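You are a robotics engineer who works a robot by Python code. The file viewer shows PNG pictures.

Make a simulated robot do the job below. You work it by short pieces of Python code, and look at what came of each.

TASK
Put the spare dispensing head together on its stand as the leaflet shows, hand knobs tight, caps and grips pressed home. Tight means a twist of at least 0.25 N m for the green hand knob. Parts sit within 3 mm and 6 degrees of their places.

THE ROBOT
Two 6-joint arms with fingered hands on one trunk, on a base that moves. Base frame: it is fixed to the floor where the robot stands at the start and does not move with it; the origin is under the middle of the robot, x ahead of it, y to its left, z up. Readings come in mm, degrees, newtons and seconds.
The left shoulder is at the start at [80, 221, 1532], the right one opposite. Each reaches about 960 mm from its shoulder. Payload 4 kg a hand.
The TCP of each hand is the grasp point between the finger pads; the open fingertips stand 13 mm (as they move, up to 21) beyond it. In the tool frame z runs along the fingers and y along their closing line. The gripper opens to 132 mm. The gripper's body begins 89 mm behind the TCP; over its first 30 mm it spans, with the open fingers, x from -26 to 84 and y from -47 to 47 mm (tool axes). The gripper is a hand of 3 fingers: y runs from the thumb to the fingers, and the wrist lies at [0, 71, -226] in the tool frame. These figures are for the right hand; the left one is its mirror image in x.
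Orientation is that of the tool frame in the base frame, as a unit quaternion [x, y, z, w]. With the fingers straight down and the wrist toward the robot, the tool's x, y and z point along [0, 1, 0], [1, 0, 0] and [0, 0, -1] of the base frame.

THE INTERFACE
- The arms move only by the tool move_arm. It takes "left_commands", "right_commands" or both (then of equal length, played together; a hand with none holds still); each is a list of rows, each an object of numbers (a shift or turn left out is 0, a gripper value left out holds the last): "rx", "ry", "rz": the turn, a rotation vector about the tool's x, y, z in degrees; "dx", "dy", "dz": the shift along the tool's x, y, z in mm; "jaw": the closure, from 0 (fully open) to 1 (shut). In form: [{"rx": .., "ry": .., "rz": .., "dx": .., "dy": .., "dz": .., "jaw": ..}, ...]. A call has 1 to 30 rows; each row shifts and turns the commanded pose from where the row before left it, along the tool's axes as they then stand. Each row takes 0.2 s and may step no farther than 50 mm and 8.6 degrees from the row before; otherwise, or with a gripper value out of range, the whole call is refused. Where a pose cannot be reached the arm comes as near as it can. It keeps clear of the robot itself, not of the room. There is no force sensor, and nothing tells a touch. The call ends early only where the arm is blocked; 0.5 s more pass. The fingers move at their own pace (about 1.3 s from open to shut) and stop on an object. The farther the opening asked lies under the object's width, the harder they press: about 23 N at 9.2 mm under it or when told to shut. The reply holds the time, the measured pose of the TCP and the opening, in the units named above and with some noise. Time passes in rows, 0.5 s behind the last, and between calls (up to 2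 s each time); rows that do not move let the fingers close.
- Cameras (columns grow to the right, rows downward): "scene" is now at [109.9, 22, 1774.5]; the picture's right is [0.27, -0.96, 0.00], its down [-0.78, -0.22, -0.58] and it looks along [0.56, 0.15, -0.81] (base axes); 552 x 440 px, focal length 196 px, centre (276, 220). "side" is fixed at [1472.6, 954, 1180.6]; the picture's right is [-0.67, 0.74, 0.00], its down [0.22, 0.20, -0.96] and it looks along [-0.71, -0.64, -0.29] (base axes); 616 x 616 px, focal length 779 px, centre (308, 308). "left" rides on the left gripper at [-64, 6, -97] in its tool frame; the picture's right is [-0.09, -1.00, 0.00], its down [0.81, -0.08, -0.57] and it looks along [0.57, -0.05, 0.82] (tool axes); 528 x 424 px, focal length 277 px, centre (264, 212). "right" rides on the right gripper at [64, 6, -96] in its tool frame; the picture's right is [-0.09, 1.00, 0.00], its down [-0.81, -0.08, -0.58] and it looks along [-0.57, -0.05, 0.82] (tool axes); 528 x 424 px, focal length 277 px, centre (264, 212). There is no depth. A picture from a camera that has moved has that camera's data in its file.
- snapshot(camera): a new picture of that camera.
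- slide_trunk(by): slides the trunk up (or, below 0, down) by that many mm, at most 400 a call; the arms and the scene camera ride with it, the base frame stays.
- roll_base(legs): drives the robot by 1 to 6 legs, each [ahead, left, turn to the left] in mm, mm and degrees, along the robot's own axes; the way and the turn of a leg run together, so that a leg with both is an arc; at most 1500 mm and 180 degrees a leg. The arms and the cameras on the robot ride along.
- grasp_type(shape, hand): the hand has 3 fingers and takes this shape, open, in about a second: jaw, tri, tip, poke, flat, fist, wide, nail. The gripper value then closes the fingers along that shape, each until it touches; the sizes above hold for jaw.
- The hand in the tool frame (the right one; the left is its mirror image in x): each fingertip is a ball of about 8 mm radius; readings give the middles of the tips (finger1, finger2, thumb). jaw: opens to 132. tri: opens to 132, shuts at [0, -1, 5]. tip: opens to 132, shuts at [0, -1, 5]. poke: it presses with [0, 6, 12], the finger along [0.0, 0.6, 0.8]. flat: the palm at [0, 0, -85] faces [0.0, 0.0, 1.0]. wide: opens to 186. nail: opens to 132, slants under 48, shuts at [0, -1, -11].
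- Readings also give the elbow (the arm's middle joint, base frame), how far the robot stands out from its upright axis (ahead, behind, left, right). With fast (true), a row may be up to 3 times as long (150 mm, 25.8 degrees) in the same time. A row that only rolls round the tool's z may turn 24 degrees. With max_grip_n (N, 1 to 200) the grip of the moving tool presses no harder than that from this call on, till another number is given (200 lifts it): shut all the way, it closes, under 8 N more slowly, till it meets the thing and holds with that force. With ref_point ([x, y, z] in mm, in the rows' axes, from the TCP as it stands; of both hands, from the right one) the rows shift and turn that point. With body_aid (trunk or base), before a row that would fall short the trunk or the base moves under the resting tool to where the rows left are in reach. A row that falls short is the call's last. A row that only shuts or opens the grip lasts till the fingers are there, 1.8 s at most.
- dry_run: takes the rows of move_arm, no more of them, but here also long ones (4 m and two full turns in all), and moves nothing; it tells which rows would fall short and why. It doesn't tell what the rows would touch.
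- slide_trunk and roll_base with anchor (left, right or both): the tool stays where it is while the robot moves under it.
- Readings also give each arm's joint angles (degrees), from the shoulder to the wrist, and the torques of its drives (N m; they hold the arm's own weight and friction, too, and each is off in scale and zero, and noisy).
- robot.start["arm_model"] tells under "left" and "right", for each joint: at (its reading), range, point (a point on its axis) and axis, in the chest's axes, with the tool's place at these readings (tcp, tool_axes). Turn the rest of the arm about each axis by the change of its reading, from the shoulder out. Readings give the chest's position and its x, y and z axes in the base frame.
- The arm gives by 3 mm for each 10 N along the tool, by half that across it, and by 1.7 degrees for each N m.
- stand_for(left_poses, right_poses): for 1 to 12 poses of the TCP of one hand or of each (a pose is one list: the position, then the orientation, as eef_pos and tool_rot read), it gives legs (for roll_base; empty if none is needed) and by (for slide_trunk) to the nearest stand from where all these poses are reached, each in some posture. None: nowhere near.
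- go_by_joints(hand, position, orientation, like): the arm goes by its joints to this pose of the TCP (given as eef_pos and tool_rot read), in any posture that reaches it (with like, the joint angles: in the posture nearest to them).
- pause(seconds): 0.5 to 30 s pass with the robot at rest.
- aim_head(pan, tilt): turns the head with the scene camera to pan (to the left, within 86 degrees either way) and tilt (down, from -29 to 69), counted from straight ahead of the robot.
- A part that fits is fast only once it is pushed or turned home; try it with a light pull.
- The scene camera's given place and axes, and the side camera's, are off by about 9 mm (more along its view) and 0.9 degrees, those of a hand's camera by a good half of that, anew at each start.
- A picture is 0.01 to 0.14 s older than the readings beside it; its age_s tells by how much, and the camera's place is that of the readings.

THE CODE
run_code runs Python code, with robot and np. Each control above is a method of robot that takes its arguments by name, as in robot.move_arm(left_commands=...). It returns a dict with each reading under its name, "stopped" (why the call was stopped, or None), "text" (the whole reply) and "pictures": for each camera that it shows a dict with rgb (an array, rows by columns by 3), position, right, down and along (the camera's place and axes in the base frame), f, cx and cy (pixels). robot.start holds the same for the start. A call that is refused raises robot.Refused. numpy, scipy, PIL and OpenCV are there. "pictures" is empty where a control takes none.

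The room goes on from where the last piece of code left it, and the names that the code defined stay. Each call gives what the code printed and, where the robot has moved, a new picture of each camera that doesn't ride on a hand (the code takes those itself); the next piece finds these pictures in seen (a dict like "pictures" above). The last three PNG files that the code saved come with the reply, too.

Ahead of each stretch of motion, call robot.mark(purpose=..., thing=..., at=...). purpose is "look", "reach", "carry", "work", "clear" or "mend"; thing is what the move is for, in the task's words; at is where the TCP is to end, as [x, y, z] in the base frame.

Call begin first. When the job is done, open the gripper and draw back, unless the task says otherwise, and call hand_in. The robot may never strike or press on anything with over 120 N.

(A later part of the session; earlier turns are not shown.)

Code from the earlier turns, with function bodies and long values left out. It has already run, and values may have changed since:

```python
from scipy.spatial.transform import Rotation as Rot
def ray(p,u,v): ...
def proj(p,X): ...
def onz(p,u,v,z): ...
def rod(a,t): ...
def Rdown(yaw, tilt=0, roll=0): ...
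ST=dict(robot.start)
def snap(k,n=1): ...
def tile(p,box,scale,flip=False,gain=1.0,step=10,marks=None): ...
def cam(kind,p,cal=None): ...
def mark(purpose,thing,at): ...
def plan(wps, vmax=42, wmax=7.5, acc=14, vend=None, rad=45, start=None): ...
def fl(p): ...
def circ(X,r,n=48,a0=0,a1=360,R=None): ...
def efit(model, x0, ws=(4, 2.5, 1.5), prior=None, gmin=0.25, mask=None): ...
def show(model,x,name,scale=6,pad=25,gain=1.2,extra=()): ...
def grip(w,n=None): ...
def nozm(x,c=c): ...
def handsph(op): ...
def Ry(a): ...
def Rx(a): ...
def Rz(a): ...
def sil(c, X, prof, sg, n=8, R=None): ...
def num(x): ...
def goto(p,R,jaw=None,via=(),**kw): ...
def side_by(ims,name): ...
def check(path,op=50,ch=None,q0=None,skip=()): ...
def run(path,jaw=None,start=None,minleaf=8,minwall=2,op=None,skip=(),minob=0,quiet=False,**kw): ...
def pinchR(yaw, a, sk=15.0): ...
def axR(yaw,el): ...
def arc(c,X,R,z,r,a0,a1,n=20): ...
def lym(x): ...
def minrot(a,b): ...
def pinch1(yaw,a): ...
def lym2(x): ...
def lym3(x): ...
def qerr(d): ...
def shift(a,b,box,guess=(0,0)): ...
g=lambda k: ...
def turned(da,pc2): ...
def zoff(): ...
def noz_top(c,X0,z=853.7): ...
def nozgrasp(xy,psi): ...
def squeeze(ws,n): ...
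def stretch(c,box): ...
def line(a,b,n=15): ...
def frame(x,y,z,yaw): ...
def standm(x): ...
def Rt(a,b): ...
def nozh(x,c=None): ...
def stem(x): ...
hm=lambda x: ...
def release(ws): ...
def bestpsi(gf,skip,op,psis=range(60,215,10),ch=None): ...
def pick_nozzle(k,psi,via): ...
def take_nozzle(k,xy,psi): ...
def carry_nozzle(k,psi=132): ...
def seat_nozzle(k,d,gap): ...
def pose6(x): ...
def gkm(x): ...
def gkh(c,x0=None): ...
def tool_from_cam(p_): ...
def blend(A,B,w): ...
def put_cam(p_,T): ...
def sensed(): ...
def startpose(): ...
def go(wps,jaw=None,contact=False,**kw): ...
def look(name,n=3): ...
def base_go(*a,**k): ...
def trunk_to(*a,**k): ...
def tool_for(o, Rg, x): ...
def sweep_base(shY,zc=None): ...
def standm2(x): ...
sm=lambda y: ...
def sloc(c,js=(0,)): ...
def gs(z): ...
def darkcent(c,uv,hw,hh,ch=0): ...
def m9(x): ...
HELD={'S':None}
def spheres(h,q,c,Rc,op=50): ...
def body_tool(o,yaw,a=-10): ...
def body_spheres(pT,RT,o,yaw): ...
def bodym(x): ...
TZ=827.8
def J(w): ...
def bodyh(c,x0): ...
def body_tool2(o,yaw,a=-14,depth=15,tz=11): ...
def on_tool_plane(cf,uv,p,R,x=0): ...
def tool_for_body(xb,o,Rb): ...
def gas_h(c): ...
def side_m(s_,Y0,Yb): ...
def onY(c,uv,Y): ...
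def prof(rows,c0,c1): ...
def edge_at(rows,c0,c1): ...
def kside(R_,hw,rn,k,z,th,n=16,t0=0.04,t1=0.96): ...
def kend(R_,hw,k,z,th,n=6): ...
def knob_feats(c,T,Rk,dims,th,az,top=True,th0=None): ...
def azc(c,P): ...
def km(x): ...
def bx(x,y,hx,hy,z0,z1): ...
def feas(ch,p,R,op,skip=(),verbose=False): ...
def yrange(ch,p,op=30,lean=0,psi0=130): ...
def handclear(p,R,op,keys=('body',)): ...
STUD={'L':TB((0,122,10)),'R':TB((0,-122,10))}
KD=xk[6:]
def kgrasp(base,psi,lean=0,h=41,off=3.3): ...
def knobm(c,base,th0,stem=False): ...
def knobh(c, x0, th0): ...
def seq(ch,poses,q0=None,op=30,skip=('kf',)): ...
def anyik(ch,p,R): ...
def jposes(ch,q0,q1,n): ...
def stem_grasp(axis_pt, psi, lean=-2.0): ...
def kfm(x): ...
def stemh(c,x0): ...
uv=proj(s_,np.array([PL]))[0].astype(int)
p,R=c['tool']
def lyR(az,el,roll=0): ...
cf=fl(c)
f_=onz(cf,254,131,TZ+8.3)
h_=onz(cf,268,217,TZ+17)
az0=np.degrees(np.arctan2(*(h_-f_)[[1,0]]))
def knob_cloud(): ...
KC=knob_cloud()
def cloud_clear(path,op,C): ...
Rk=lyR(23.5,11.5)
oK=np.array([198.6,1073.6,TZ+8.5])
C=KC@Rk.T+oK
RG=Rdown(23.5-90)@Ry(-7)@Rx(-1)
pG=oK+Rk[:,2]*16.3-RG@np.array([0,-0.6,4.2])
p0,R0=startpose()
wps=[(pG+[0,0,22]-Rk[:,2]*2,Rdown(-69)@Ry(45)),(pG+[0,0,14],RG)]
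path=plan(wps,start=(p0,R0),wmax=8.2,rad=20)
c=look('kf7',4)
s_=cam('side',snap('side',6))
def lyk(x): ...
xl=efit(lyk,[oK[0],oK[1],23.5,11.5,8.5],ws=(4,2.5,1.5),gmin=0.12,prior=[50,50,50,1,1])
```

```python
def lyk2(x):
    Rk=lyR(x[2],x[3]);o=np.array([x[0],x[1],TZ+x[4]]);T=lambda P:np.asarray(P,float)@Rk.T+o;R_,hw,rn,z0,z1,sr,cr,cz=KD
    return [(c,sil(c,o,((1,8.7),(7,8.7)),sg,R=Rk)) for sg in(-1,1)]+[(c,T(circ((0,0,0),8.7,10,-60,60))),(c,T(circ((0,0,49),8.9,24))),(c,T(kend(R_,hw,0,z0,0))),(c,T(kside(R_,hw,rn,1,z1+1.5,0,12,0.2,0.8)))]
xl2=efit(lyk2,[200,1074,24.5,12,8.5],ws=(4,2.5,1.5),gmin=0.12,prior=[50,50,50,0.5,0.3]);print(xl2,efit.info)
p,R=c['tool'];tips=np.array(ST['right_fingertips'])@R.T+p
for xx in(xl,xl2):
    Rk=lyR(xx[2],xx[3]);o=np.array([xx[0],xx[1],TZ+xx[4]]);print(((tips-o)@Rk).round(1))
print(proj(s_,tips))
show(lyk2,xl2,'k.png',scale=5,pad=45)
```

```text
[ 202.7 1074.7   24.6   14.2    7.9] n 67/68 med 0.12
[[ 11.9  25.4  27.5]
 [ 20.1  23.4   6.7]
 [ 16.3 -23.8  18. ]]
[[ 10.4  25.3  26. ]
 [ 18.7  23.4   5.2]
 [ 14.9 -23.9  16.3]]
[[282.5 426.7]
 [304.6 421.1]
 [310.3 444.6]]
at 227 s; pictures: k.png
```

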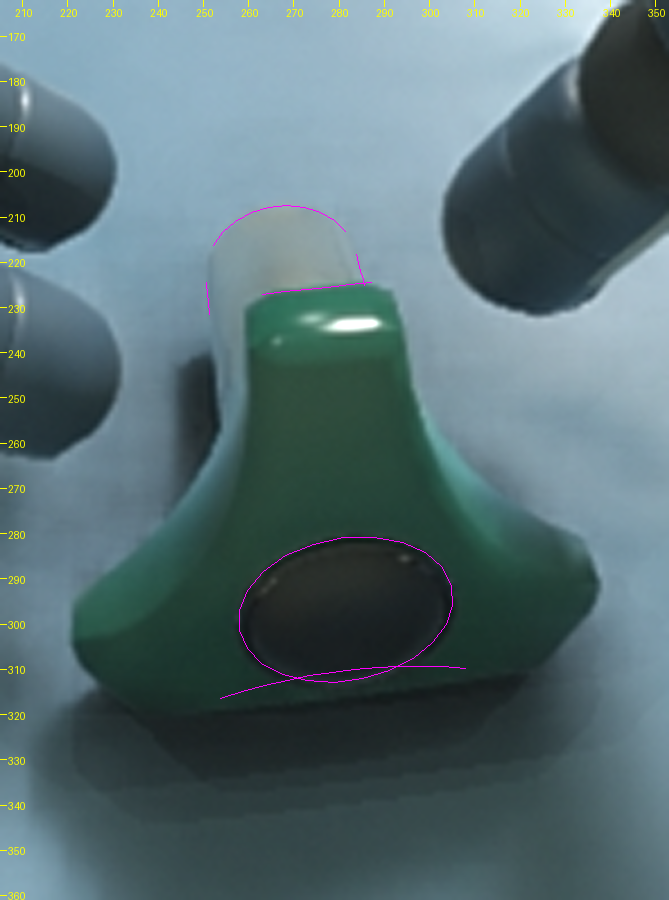

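```python
Rk=lyR(24.7,13.9);oK=np.array([202.1,1074.4,TZ+7.6])
RG=Rdown(24.7-90)@Ry(-5)@Rx(-1);pG=oK+Rk[:,2]*16.4-RG@np.array([0,-0.6,4.2]);print(pG)
go([(pG,RG)],vmax=9,acc=6,vend=4,jaw=lambda n:[J(31)]*(n-1)+[J(25)],op=28,minob=-1)
c=look('kf8',4)
def knob_in_hand_side(c,x0):
    p,R=c['tool'];B0=np.array([[0,0,1],[0,1,0],[-1,0,0.]])  # knob z along tool x, a lobe toward the palm
    def TT(x):return p+R@x[:3],R@Rot.from_rotvec(np.radians(x[3:6])).as_matrix()@B0
    def m(x):
        o,Rk=TT(x);T=lambda P:np.asarray(P,float)@Rk.T+o;R_,hw,rn,z0,z1,sr,cr,cz=KD
        return [(c,T(circ((0,0,49),8.9,24))),(c,T(kend(R_,hw,0,z0,0,10)))]+[(c,T(line((16,g_*7.3,41),(23,g_*5.4,41),8))) for g_ in(-1,1)]+[(c,T(kend(R_,hw,k,z1,0))) for k in(1,2)]
    return m,TT
p,R=c['tool'];print(((np.array(ST['right_fingertips'])@R.T+p-oK)@Rk).round(1))
grip(13,6)
c=look('kf9',4);s_=cam('side',snap('side',6));p,R=c['tool'];print(((np.array(ST['right_fingertips'])@R.T+p-oK)@Rk).round(1))
side_by([tile(fl(c),(150,100,400,340),3,gain=1.4,step=20),tile(s_,(240,390,360,490),7,gain=1.4)],'h.png')
```

```text
[ 217.1 1080.7  843.5]
{'n': 3, 'err': 0.0, 'margin': 26, 'wall': 199, 'leaf': 146, 'q': array([ 42.,  15.,  73.,  39., -88.,  98.]), 'near': {'floor': 2.4}}
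tcp [ 218.8 1080.1  844.6] yaw/tilt/roll [-65.3  -4.4  -2.9] w 24.6 tips [[12.2, 19.5, 5.2], [-11.6, 20.1, 4.8], [0.6, -19.9, 4.0]] err [ 1.6 -0.6  1.1] [ 0.1  0.3 -0.1]
sensed - aim [ 1.1 -0.4  1.3]
[[ -4.   20.6  28.4]
 [  4.1  21.2   6. ]
 [  0.3 -18.8  17.6]]
grip: tcp [ 218.6 1080.1  844.4] yaw/tilt/roll [-65.3  -4.4  -2.9] w 15.6 tips [[12.1, 13.9, 4.9], [-12.0, 15.0, 5.0], [0.2, -15.8, 3.7]] None
[[ -3.8  15.   28.3]
 [  4.   16.1   5.5]
 [  0.8 -14.7  17.4]]
at 230 s; pictures: scene, side, h.png
```

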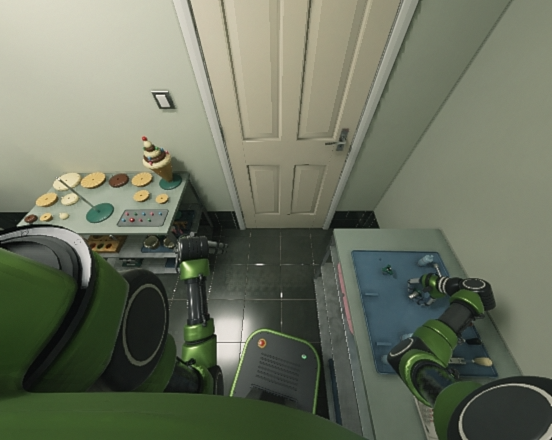

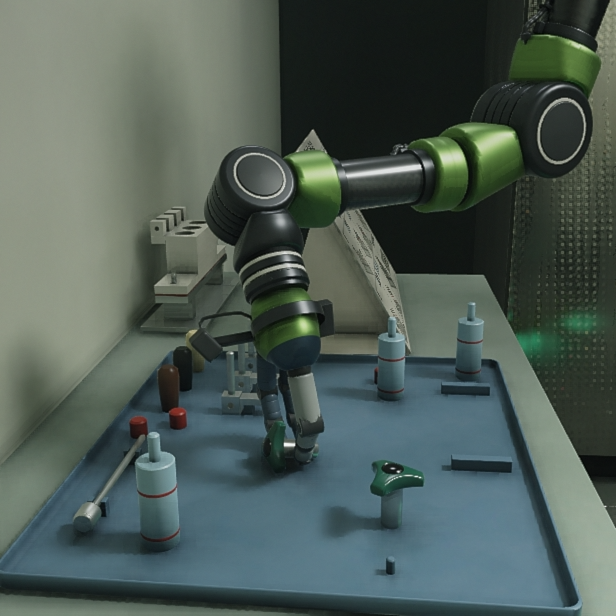

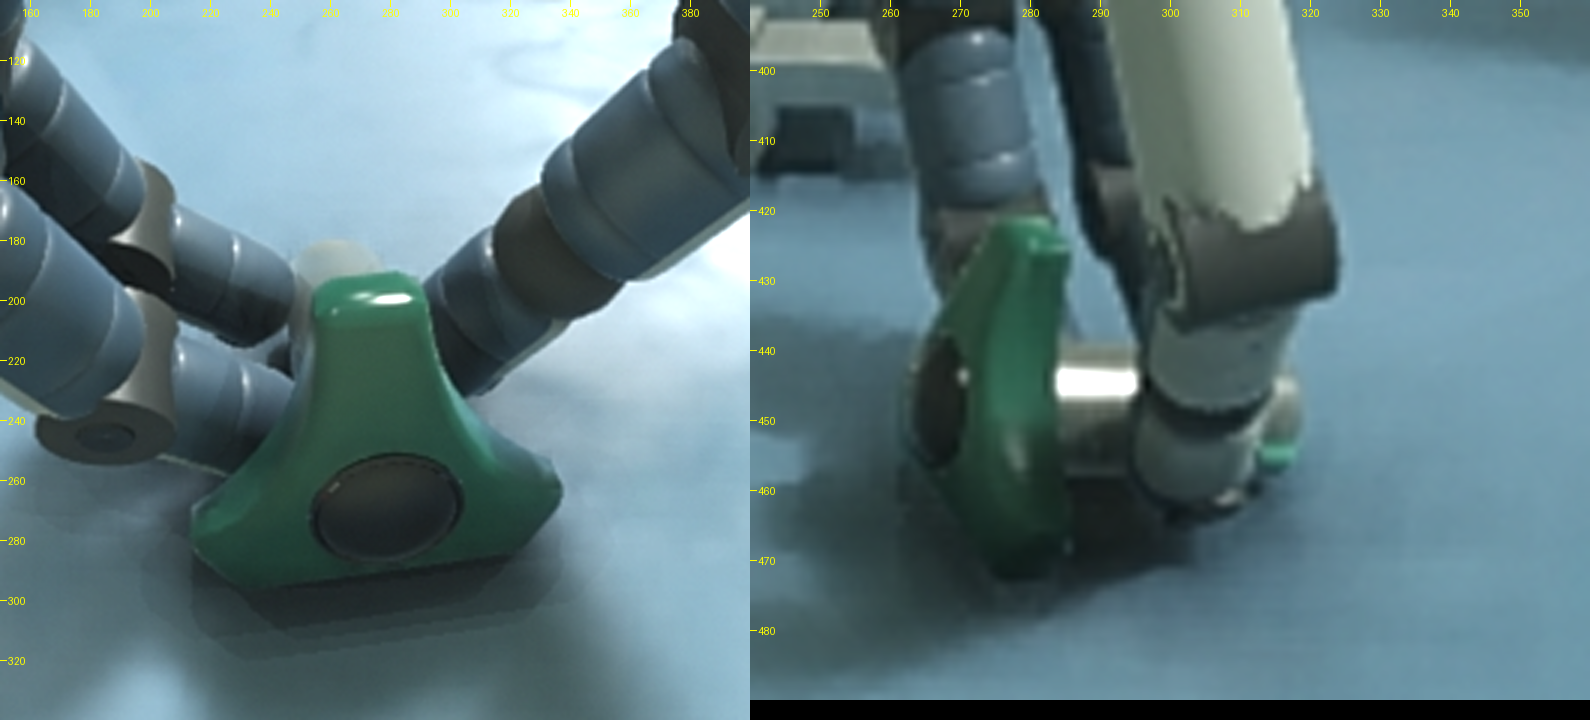

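```python
p0,R0=startpose();G0=oK+Rk[:,2]*17;rel=R0.T@(G0-p0);ay=Rk[:,1]
def swing(t,h):
    dR=rod(ay,np.radians(76.1*t));
    if (dR@Rk[:,2])[2]<Rk[2,2]-1e-6:dR=dR.T
    R=dR@R0;return np.r_[G0[:2],TZ+h]-R@rel,R
wps=[swing(0.08,19),swing(0.5,24),swing(1,24.5)]
go(wps,wmax=7,rad=15,acc=10,op=16,minob=-12)
c=look('kf10',4);s_=cam('side',snap('side',6))
def upk(x):
    Rk=Rot.from_rotvec(np.radians([x[3],x[4],0])).as_matrix();o=np.array(x[:3]);T=lambda P:np.asarray(P,float)@Rk.T+o;R_,hw,rn,z0,z1,sr,cr,cz=KD;M=[]
    for k in(c,s_):
        F=knob_feats(k,T,Rk,KD,x[5],azc(k,G0),th0=204.7);M+=F[:-4]+F[-1:]+([F[-2]] if k is s_ else [])
    return M
xu=efit(upk,[G0[0],G0[1],TZ+7.5,0,0,204.7],ws=(5,3,1.5),gmin=0.12);print(xu,efit.info)
show(upk,xu,'k.png',scale=5,pad=35)
```

```text
{'n': 15, 'err': 0.0, 'margin': 28, 'wall': 206, 'leaf': 130, 'q': array([ 35., -15.,  81., 106., -26., -13.]), 'near': {'floor': 5.1, 'p3': 9.3}}
tcp [ 213.  1079.2  852.3] yaw/tilt/roll [-66.1  59.9  22.5] w 15.5 tips [[12.1, 13.9, 4.9], [-12.0, 15.0, 5.0], [0.7, -15.8, 3.0]] err [-0.4  0.8 -1.4] [0.2 0.  0. ]
sensed - aim [ 0.1 -0.1 -1.8]
[ 219.2 1080.5  833.1   -0.9   -2.2  203.3] n 120/120 med 0.40
at 233 s; pictures: scene, side, k.png
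```

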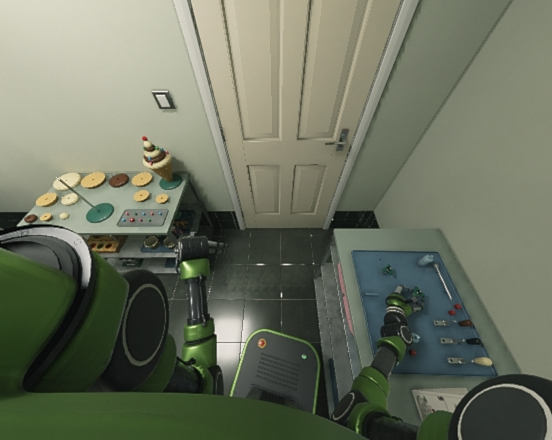

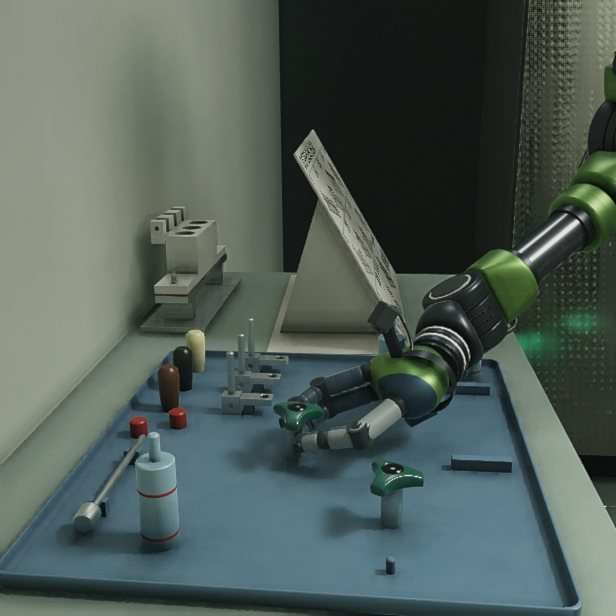

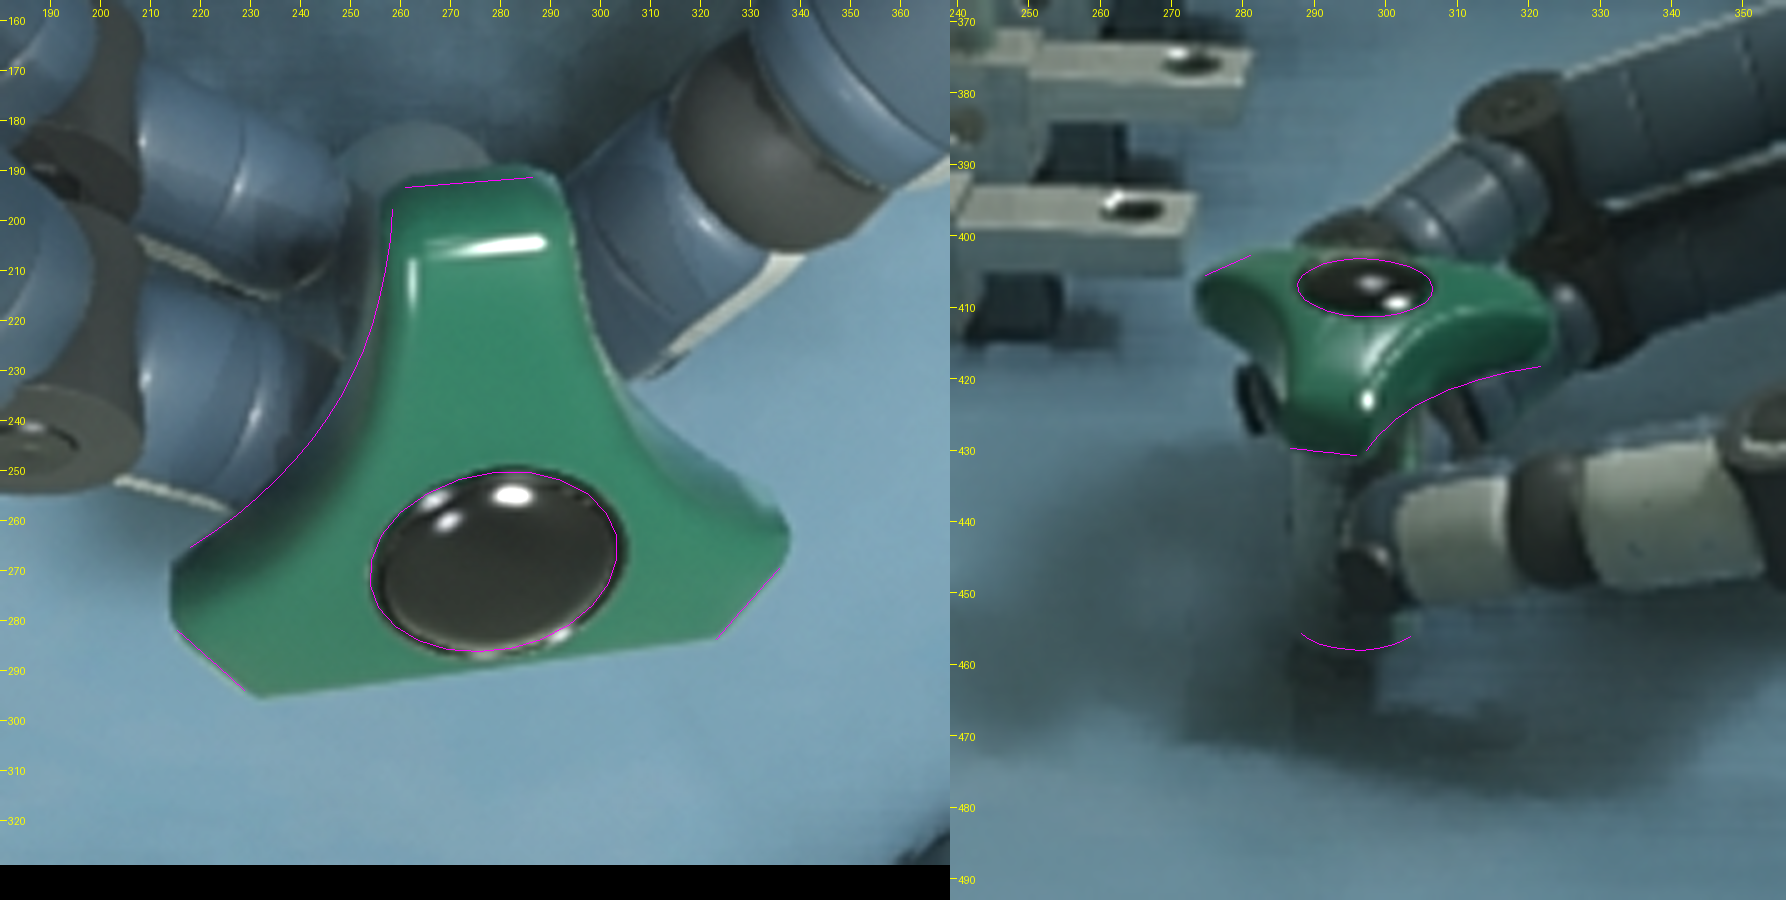

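```python
p0,R0=startpose();ps_,_=sensed()
go([(p0+[0,0,-3.4],R0)],vmax=4,acc=4,vend=3,op=16,minob=-3)
release([17,20,24,29,34,34])
c=look('kf11',4);s_=cam('side',snap('side',6))
xu=efit(upk,[*xu[:2],TZ,0,0,203.3],ws=(5,3,1.5),gmin=0.12);print(xu,efit.info)
show(upk,xu,'k.png',scale=5,pad=35)
```

```text
{'n': 2, 'err': 0.0, 'margin': 51, 'wall': 278, 'leaf': 129, 'q': array([ 35., -14.,  80., 108., -26., -15.]), 'near': {'floor': 0.8, 'p3': 6.6}}
tcp [ 212.6 1079.   848.4] yaw/tilt/roll [-66.1  59.9  22.5] w 15.5 tips [[12.1, 13.9, 4.9], [-12.0, 15.0, 5.0], [0.7, -15.8, 3.0]] err [-0.8  0.6 -0.9] [0.1 0.  0. ]
sensed - aim [-1.   0.6 -0.5]
open: tcp [ 213.2 1078.2  849.6] yaw/tilt/roll [-66.1  59.9  22.5] w 33.7 tips [[12.2, 26.7, 4.5], [-12.1, 25.0, 4.7], [-0.3, -26.4, 3.9]]
[ 223.8 1077.4  828.9   -3.4   -3.   205.1] n 109/120 med 0.33
at 237 s; pictures: scene, side, k.png
```

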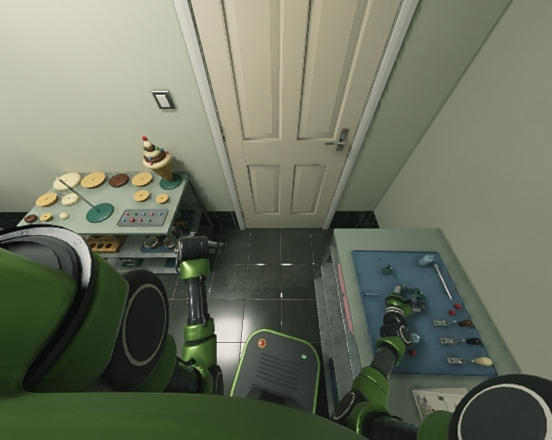

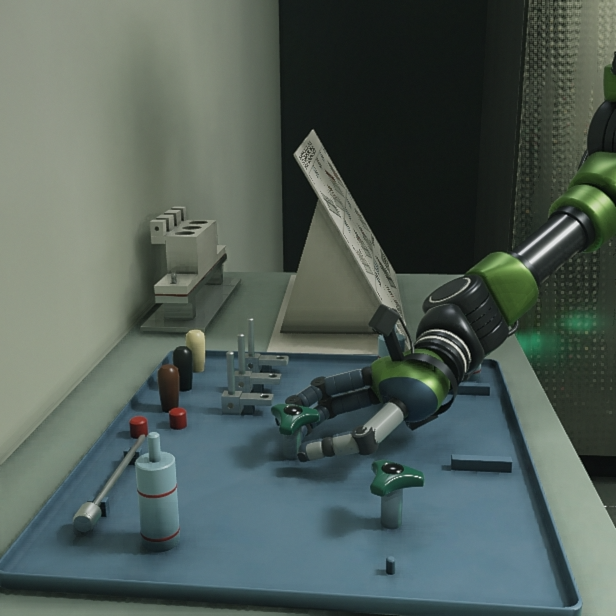

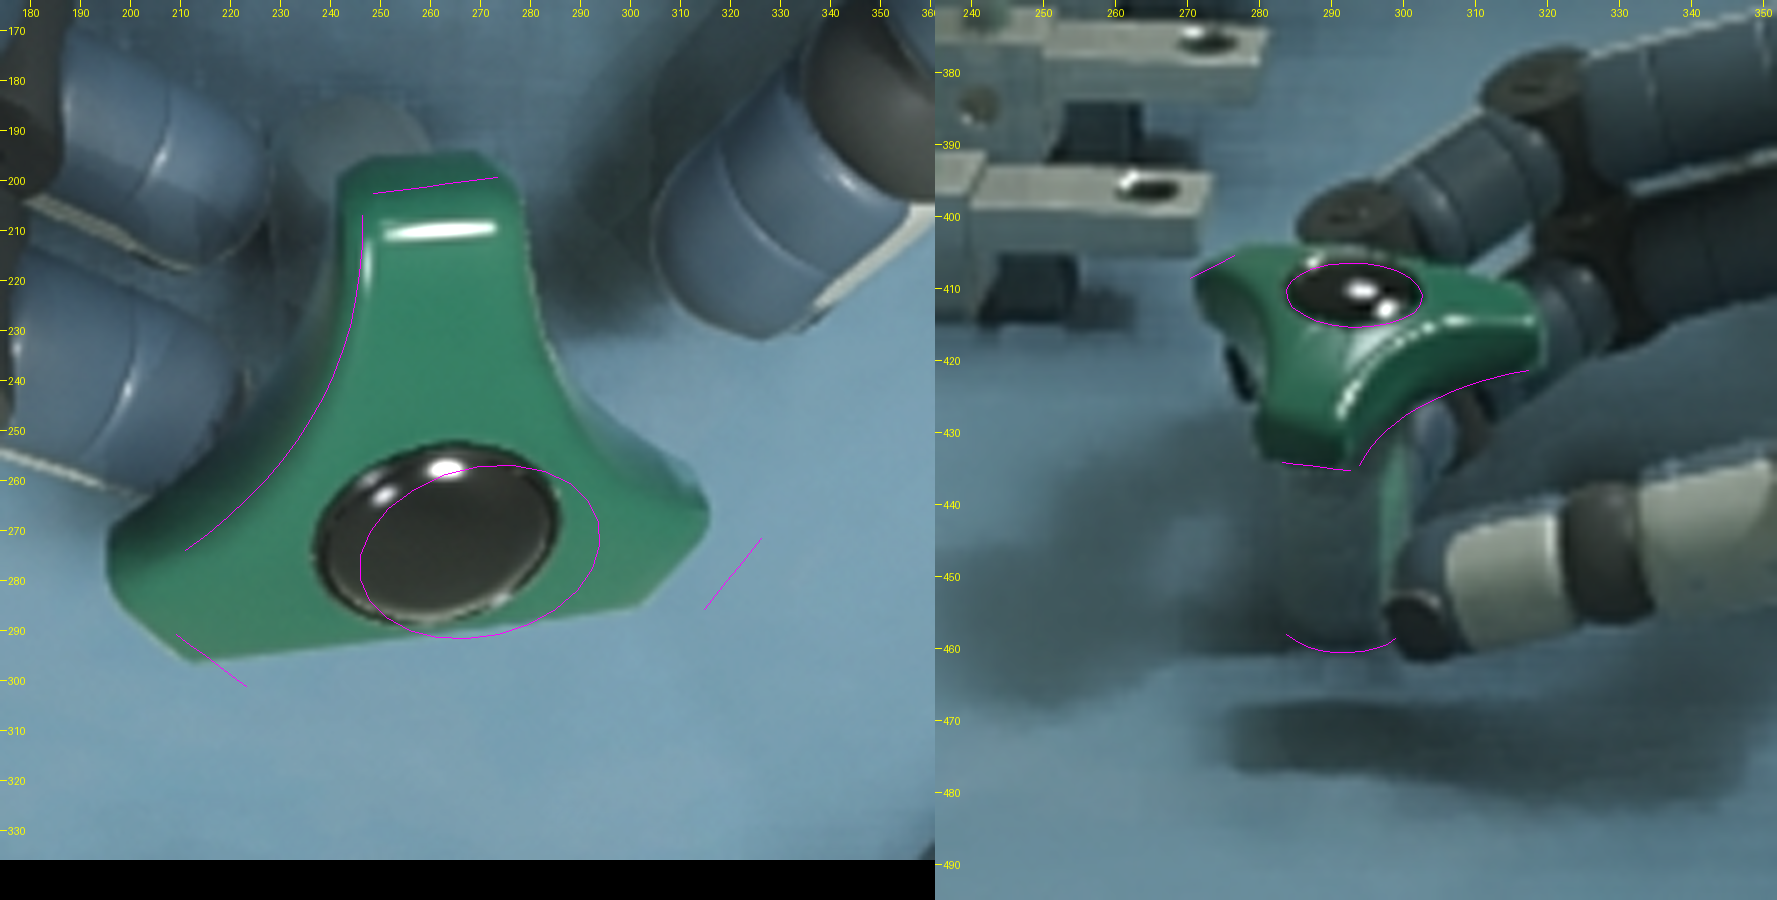

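```python
xu=efit(upk,[222,1075,TZ+0.5,-3,-2,203.3],ws=(7,4,2.5,1.5),gmin=0.12);print(xu,efit.info)
show(upk,xu,'k.png',scale=4,pad=35)
Rk=Rot.from_rotvec(np.radians([xu[3],xu[4],0])).as_matrix()@Rz(xu[5]);C=KC@Rk.T+xu[:3];C0=KC@Rz(xu[5]).T+[xu[0],xu[1],TZ]
p0,R0=startpose();fw=np.r_[R0[:2,2]/np.linalg.norm(R0[:2,2]),0];lowf=np.array([-12,25,4.7]);Lf=p0+R0@lowf;print(Lf)
def pitched(da,back,up=0,side=0):
    R=R0@Ry(-da);return Lf-fw*back+[0,0,up]+R0[:,1]*side-R@lowf,R
wps=[pitched(16,8,0.3),pitched(20,26,3),pitched(26,48,24)]
path=plan(wps,start=(p0,R0),vmax=14,wmax=6,acc=8,rad=8)
print(cloud_clear([(p0,R0)]+path,34,C),cloud_clear([(p0,R0)]+path,34,C0),check(path,34))
```

```text
[ 224.5 1073.2  827.3   -4.    -3.5  199.8] n 120/120 med 0.35
[ 223.4 1056.   836.1]
[-0.4  0.1  1.2  1.6  5.1  6.9  9.6 13.3] [-1.4 -1.2 -1.  -0.4  3.4  4.1  6.9 11.2] {'n': 7, 'err': 0.0, 'margin': 44, 'wall': 275, 'leaf': 130, 'q': array([ 36., -19., 103.,  46., -42.,  65.]), 'near': {'floor': 0.5}}
at 237 s; pictures: k.png
```

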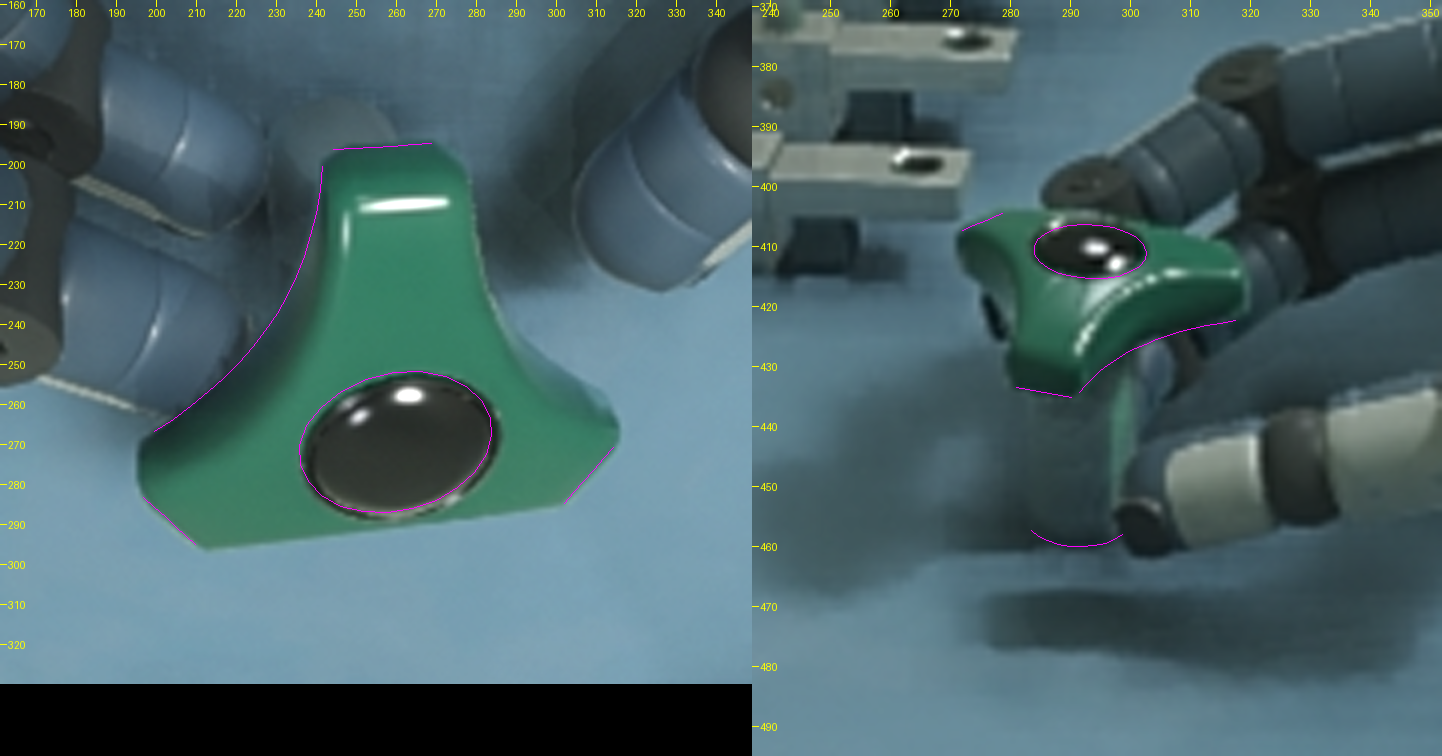

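```python
go(wps,vmax=14,wmax=6,acc=8,rad=8,op=34,minob=-2,jaw=lambda n:[J(34)]*(n-3)+[J(50)]*3)
c=look('kf12',4);s_=cam('side',snap('side',6))
G0=np.r_[xu[:2],TZ]
xu=efit(upk,[xu[0]-1,xu[1]+1,TZ,0,0,xu[5]],ws=(8,4,2.5,1.5),gmin=0.12);print(xu,efit.info)
show(upk,xu,'k.png',scale=4,pad=45)
```

```text
{'n': 7, 'err': 0.0, 'margin': 44, 'wall': 275, 'leaf': 130, 'q': array([ 36., -19., 103.,  46., -42.,  65.]), 'near': {'floor': 0.5}}
tcp [ 175.5 1060.4  870.2] yaw/tilt/roll [-66.1  40.5  16.4] w 48.8 tips [[12.0, 33.2, 4.7], [-12.2, 33.6, 4.8], [-0.1, -33.6, 4.7]] err [ 1.4 -1.3 -1.7] [-0.2 -0.1  0. ]
sensed - aim [ 1.6 -1.3 -1.6]
[ 224.9 1073.5  826.8    1.2   -0.5  198.5] n 136/136 med 0.33
at 239 s; pictures: scene, side, k.png
```

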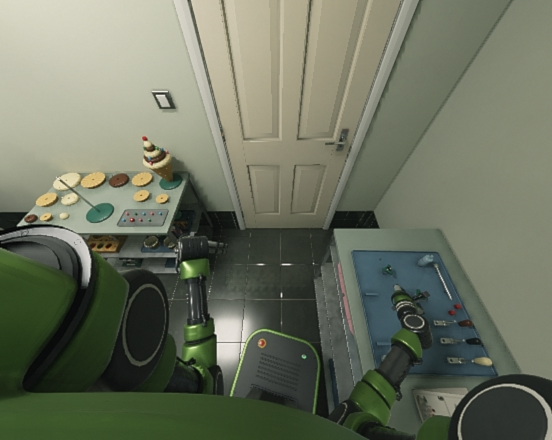

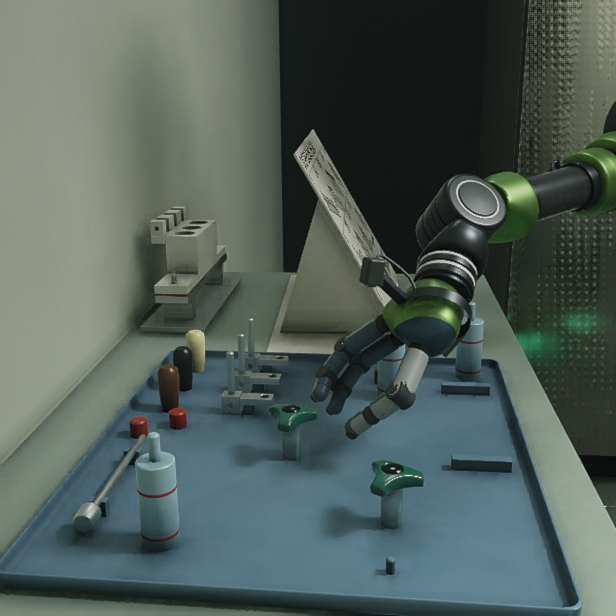

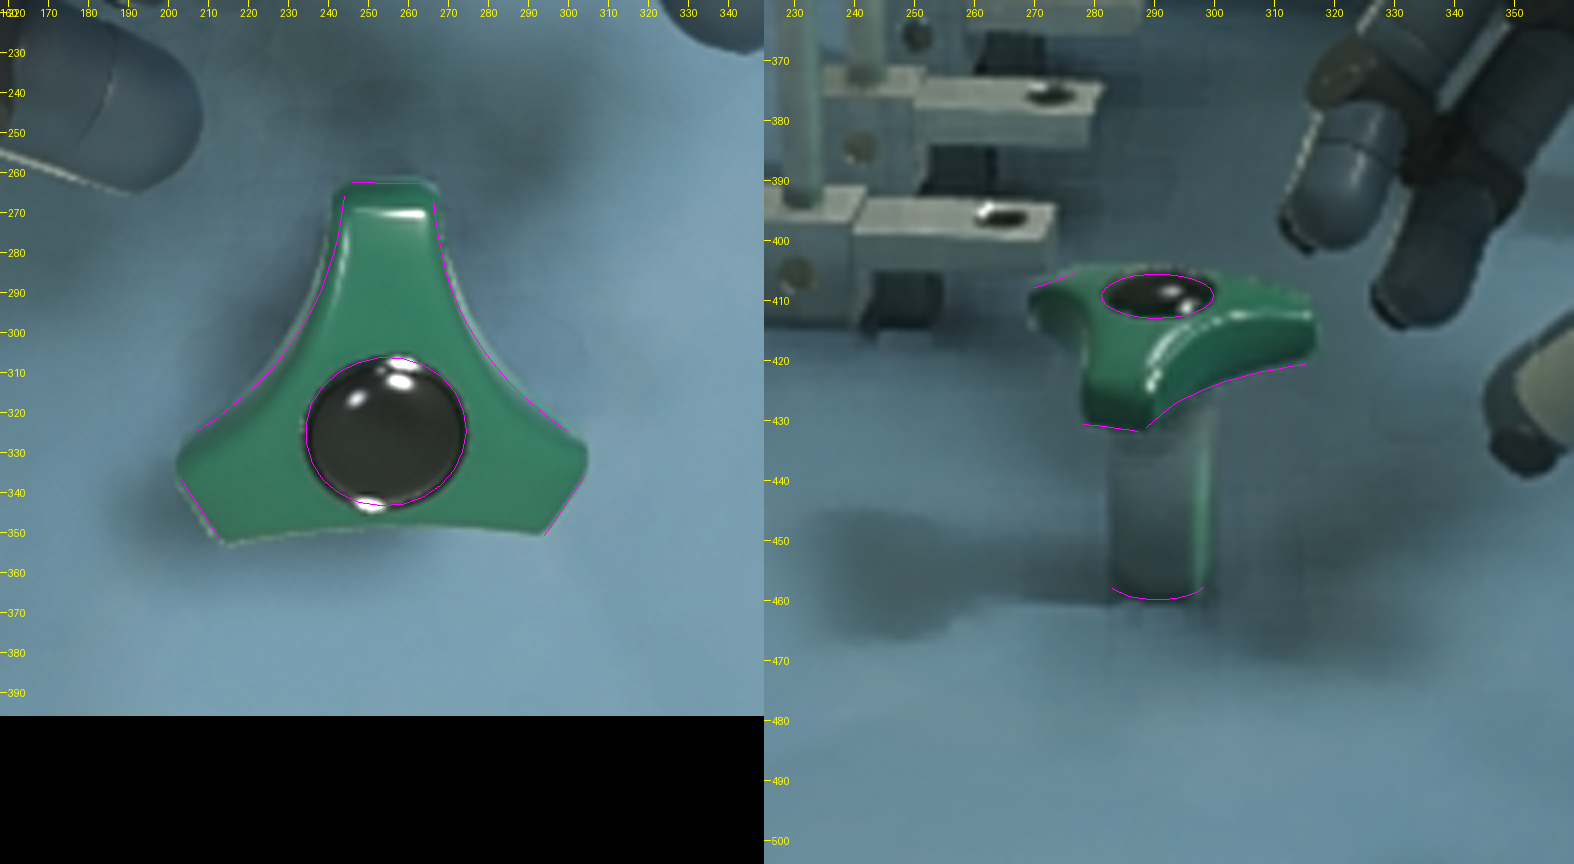

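```python
_hs_old=handsph
def handsph(op):
    if op>56:return _hs_old(op)
    L=[];a=op/2+7.6;d=op-35.8
    for x in(-12,12):
        P=np.array([(x,a,5,7.7),(x,a+16.7-0.06*d,5-12-0.093*d,9.7),(x,a+30.4-0.234*d,5-46-0.18*d,11.5),(x,28,-88,11)],float)
        L+=list(P)+list((P[1:]+P[:-1])/2)
    P=np.array([(0,-a-1,4,8.6),(0,-a-1-11.9+0.085*d,4-17-0.07*d,10),(0,-a-1-28+0.234*d,4-46-0.16*d,12.5),(0,-30,-88,12)],float)
    L+=list(P)+list((P[1:]+P[:-1])/2)
    L+=[(0,18,-112,30),(0,-18,-112,30),(68,6,-102,18),(45,6,-112,12),(-30,-10,-118,17),(0,15,-150,38),(0,42,-190,40)]
    return np.array(L,float)
KU=np.array([224.8,1073.2,TZ]);C0=KC@Rz(198.5).T+KU
pS,RS=stem_grasp(KU+[0,0,18.5],-41.5)
print('closed',cloud_clear([(pS,RS)],11.5,C0[C0[:,2]>TZ+30]),'open',cloud_clear([(pS+RS[:,1]*4.5+[0,0,z],RS) for z in(50,40,30,20,10,0)],48,C0))
p0,R0=startpose();pHv=pS+RS[:,1]*5+[0,0,52]
wps=[(p0+[14,6,34],Rdown(-58)@Ry(25)),(pHv,RS)]
path=plan(wps,start=(p0,R0),rad=30);print(cloud_clear(path,48,C0),check(path,48))
go(wps,rad=30,op=48)
c=look('kf13',4)
m=knobm(c,KU,198.5);x=efit(m,[*KU,198.5],ws=(5,2.5,1.5),prior=[50,50,0.3,50],gmin=0.15);print(x,efit.info)
show(m,x,'h.png',scale=4,pad=50)
```

```text
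closed [1.9] open [19.9 11.3  4.9  3.9  6.3 12.7]
[16.2 17.2 22.5 24.8 23.3 22.5 21.7 21.5 21.5] {'n': 9, 'err': 0.0, 'margin': 9, 'wall': 190, 'leaf': 145, 'q': array([  43.,   16.,   82.,   38., -106.,   81.]), 'near': {}}
{'n': 9, 'err': 0.0, 'margin': 9, 'wall': 190, 'leaf': 145, 'q': array([  43.,   16.,   82.,   38., -106.,   81.]), 'near': {}}
tcp [ 225.4 1071.4  902.3] yaw/tilt/roll [-41.3   1.6  -1.5] w 48.8 tips [[12.0, 33.2, 4.7], [-12.2, 33.6, 4.8], [-0.1, -33.6, 4.7]] err [-1.3 -0.1 -0.7] [-0.2 -0.1  0.2]
sensed - aim [-1.6 -0.1  0.2]
[ 225.1 1071.8  828.1  201.1] n 62/62 med 0.35
at 241 s; pictures: scene, side, h.png
```

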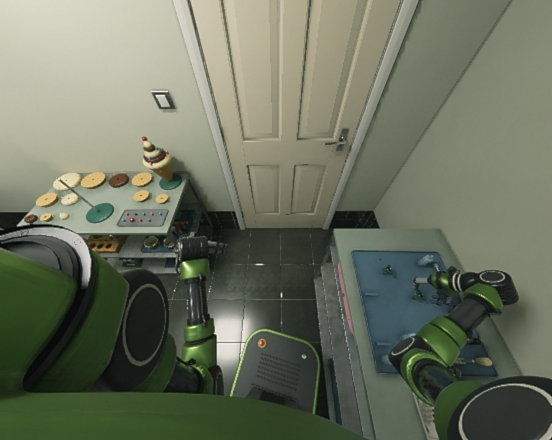

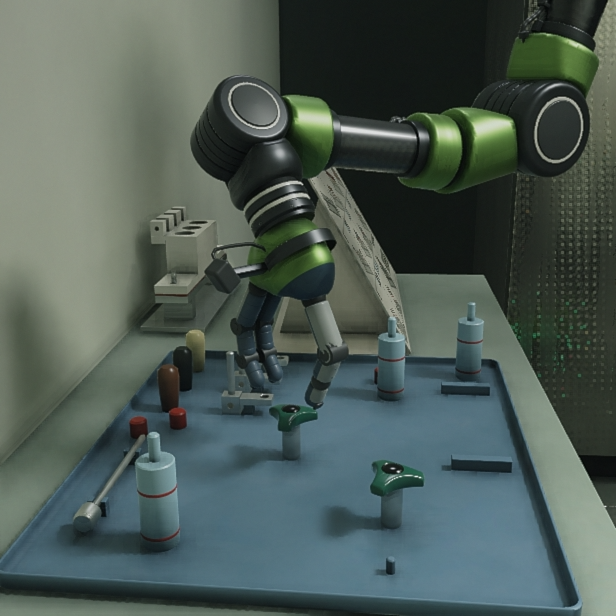

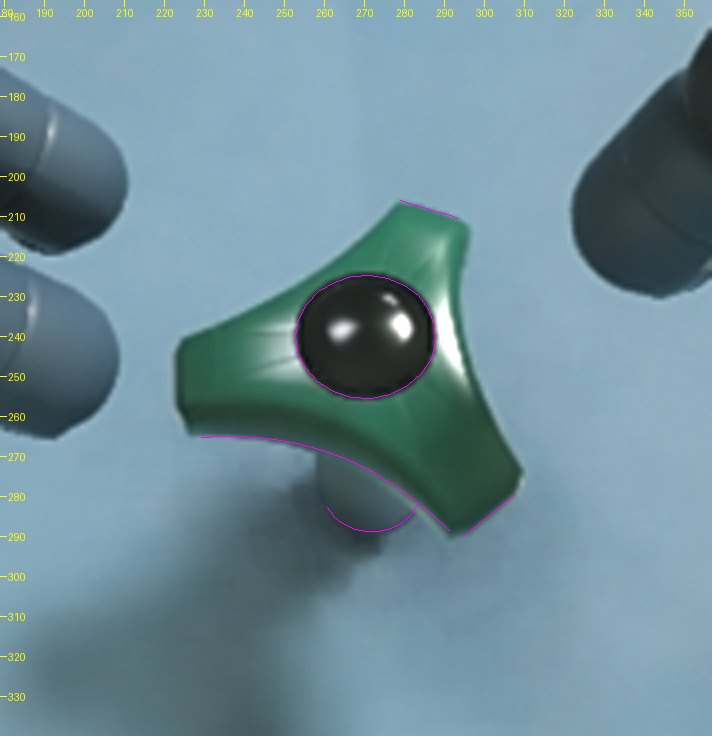

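```python
KU=np.array([225.0,1072.2,TZ]);pS,RS=stem_grasp(KU+[0,0,18.0],-40)
go([(pS+RS[:,1]*5+[0,0,30],RS),(pS+RS[:,1]*4+[0,0,8],RS),(pS,RS)],vmax=18,acc=9,vend=4,rad=6,op=48,jaw=lambda n:[J(48)]*(n-1)+[J(28)])
c=look('kf14',4)
def knob_stem_h(c,x0):
    p,R=c['tool'];B0=np.array([[0,1,0],[1,0,0],[0,0,-1.]])
    def TT(x):return p+R@x[:3],R@Rot.from_rotvec(np.radians(x[3:6])).as_matrix()@B0
    o,Rk=TT(np.array(x0,float));d=Rk.T@(c['position']-o);az=np.degrees(np.arctan2(d[1],d[0]))
    def m(x):
        o,Rk=TT(x);T=lambda P:np.asarray(P,float)@Rk.T+o
        F=knob_feats(c,T,Rk,KD,0,az,th0=0);return F[:-4]+F[-1:]+[(c,arc(c,o,Rk,0.3,8.6,-75,5,10))]
    x=efit(m,x0,ws=(6,3,1.5),gmin=0.15,prior=[50,50,50,5,5,20]);return x,m,TT
xa,m,TT=knob_stem_h(c,[0,2.3,22.6,2,0,0]);print(xa,efit.info,TT(xa)[0])
tile(fl(c),(150,60,400,300),3.5,gain=1.3,step=20,marks=[proj(fl(c),P) for _,P in m(xa)]).save('h.png')
```

```text
{'n': 6, 'err': 0.0, 'margin': 9, 'wall': 190, 'leaf': 147, 'q': array([  43.,   16.,   73.,   36., -100.,   75.]), 'near': {'floor': 8.8}}
tcp [ 224.  1075.4  852.5] yaw/tilt/roll [-40.2   1.6  -1.5] w 29.9 tips [[11.4, 23.6, 4.6], [-11.8, 23.2, 5.7], [0.3, -22.6, 3.1]] err [0.9 1.7 2.2] [-0.2 -0.1 -0.2]
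sensed - aim [0.1 1.6 1.6]
[-0.2  1.3 22.8  2.1 -0.  -0.8] n 62/62 med 0.21 [ 224.7 1073.1  828.5]
at 243 s; pictures: scene, side, h.png
```

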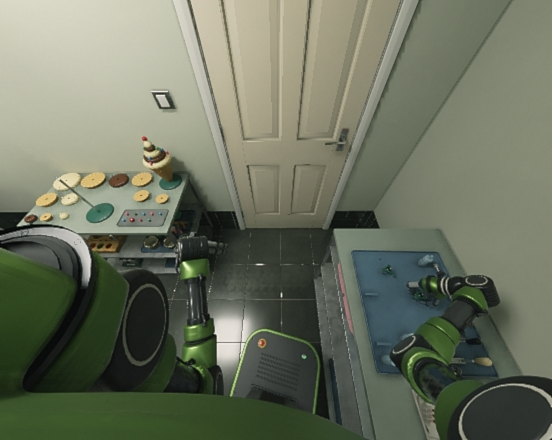

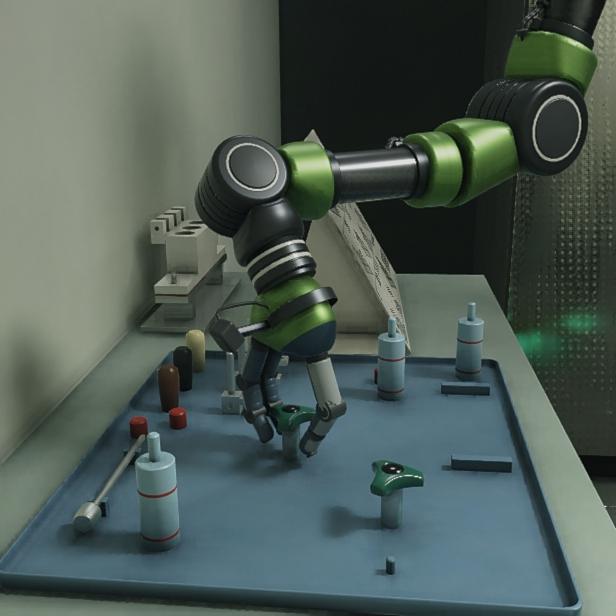

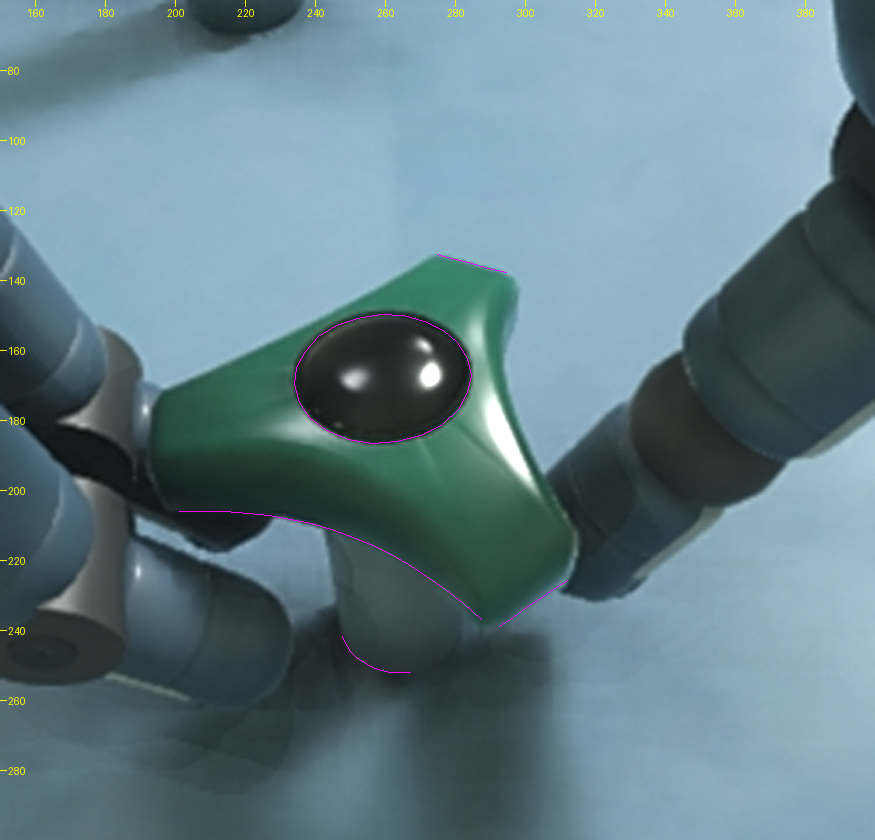

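```python
grip(7.5,7)
p0,R0=startpose()
HELD['S']=np.array([(0,2,14,9),(0,2,-4,9),(0,2,-20,9)]+[(18*np.sin(a),2+18*np.cos(a),-19,7.5) for a in np.radians([0,120,240])],float)
mark('carry','green hand knob',STUD['L']+[0,0,25])
go([(p0+[0,0,25],R0)],vmax=16,acc=9,op=12,minob=-2)
c=look('kf15',4);xa2,m,TT=knob_stem_h(c,xa);print(xa2,efit.info)
tile(fl(c),(150,60,400,300),3.5,gain=1.3,step=20,marks=[proj(fl(c),P) for _,P in m(xa2)]).save('h.png')
p0,R0=startpose()
def outward(az,t):return rod([np.sin(np.radians(az)),-np.cos(np.radians(az)),0],np.radians(t))
print(outward(40,15)@[0,0,-1])
for t in(10,14,18):
    wps=[(p0+[15,0,35],outward(40,t*0.7)@Rdown(-10)),((275,1075,945),outward(38,t)@Rdown(40)),((320,1050,965),outward(32,t*0.6)@Rdown(90)),((375,1000,970),Rdown(140)),((425,960,968),Rdown(183)@Rx(-2))]
    path=plan([(np.array(p,float),R) for p,R in wps],start=(p0,R0),rad=60,wmax=8.2);print(t,check(path,12))
```

```text
grip: tcp [ 223.9 1075.2  852.3] yaw/tilt/roll [-40.3   1.6  -1.5] w 12.5 tips [[12.2, 10.9, 3.9], [-11.6, 12.3, 5.1], [-0.1, -15.1, 3.7]] None
{'n': 3, 'err': 0.0, 'margin': 11, 'wall': 194, 'leaf': 149, 'q': array([  42.,   16.,   78.,   37., -104.,   78.]), 'near': {'floor': 7.3}}
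tcp [ 224.3 1074.8  875.8] yaw/tilt/roll [-40.3   1.8  -1.4] w 12.5 tips [[12.2, 10.9, 3.9], [-11.6, 12.3, 5.1], [-0.1, -15.1, 3.7]] err [ 1.1  0.1 -0.5] [-0.1 -0.2 -0.2]
sensed - aim [ 0.9  0.5 -0.4]
[ 5.6  4.5 16.9 -1.1  0.6 -7. ] n 52/62 med 0.51
[ 0.2  0.2 -1. ]
10 {'n': 30, 'err': 120.3, 'margin': 0, 'wall': 25, 'leaf': 98, 'q': array([  55.,   24.,   80.,  -11.,  -68., -163.]), 'near': {}}
14 {'n': 30, 'err': 101.8, 'margin': 0, 'wall': 25, 'leaf': 98, 'q': array([  55.,   24.,   80.,  -11.,  -68., -163.]), 'near': {}}
18 {'n': 30, 'err': 83.1, 'margin': 0, 'wall': 25, 'leaf': 98, 'q': array([  55.,   24.,   80.,  -11.,  -68., -163.]), 'near': {}}
at 245 s; pictures: scene, side, h.png
```

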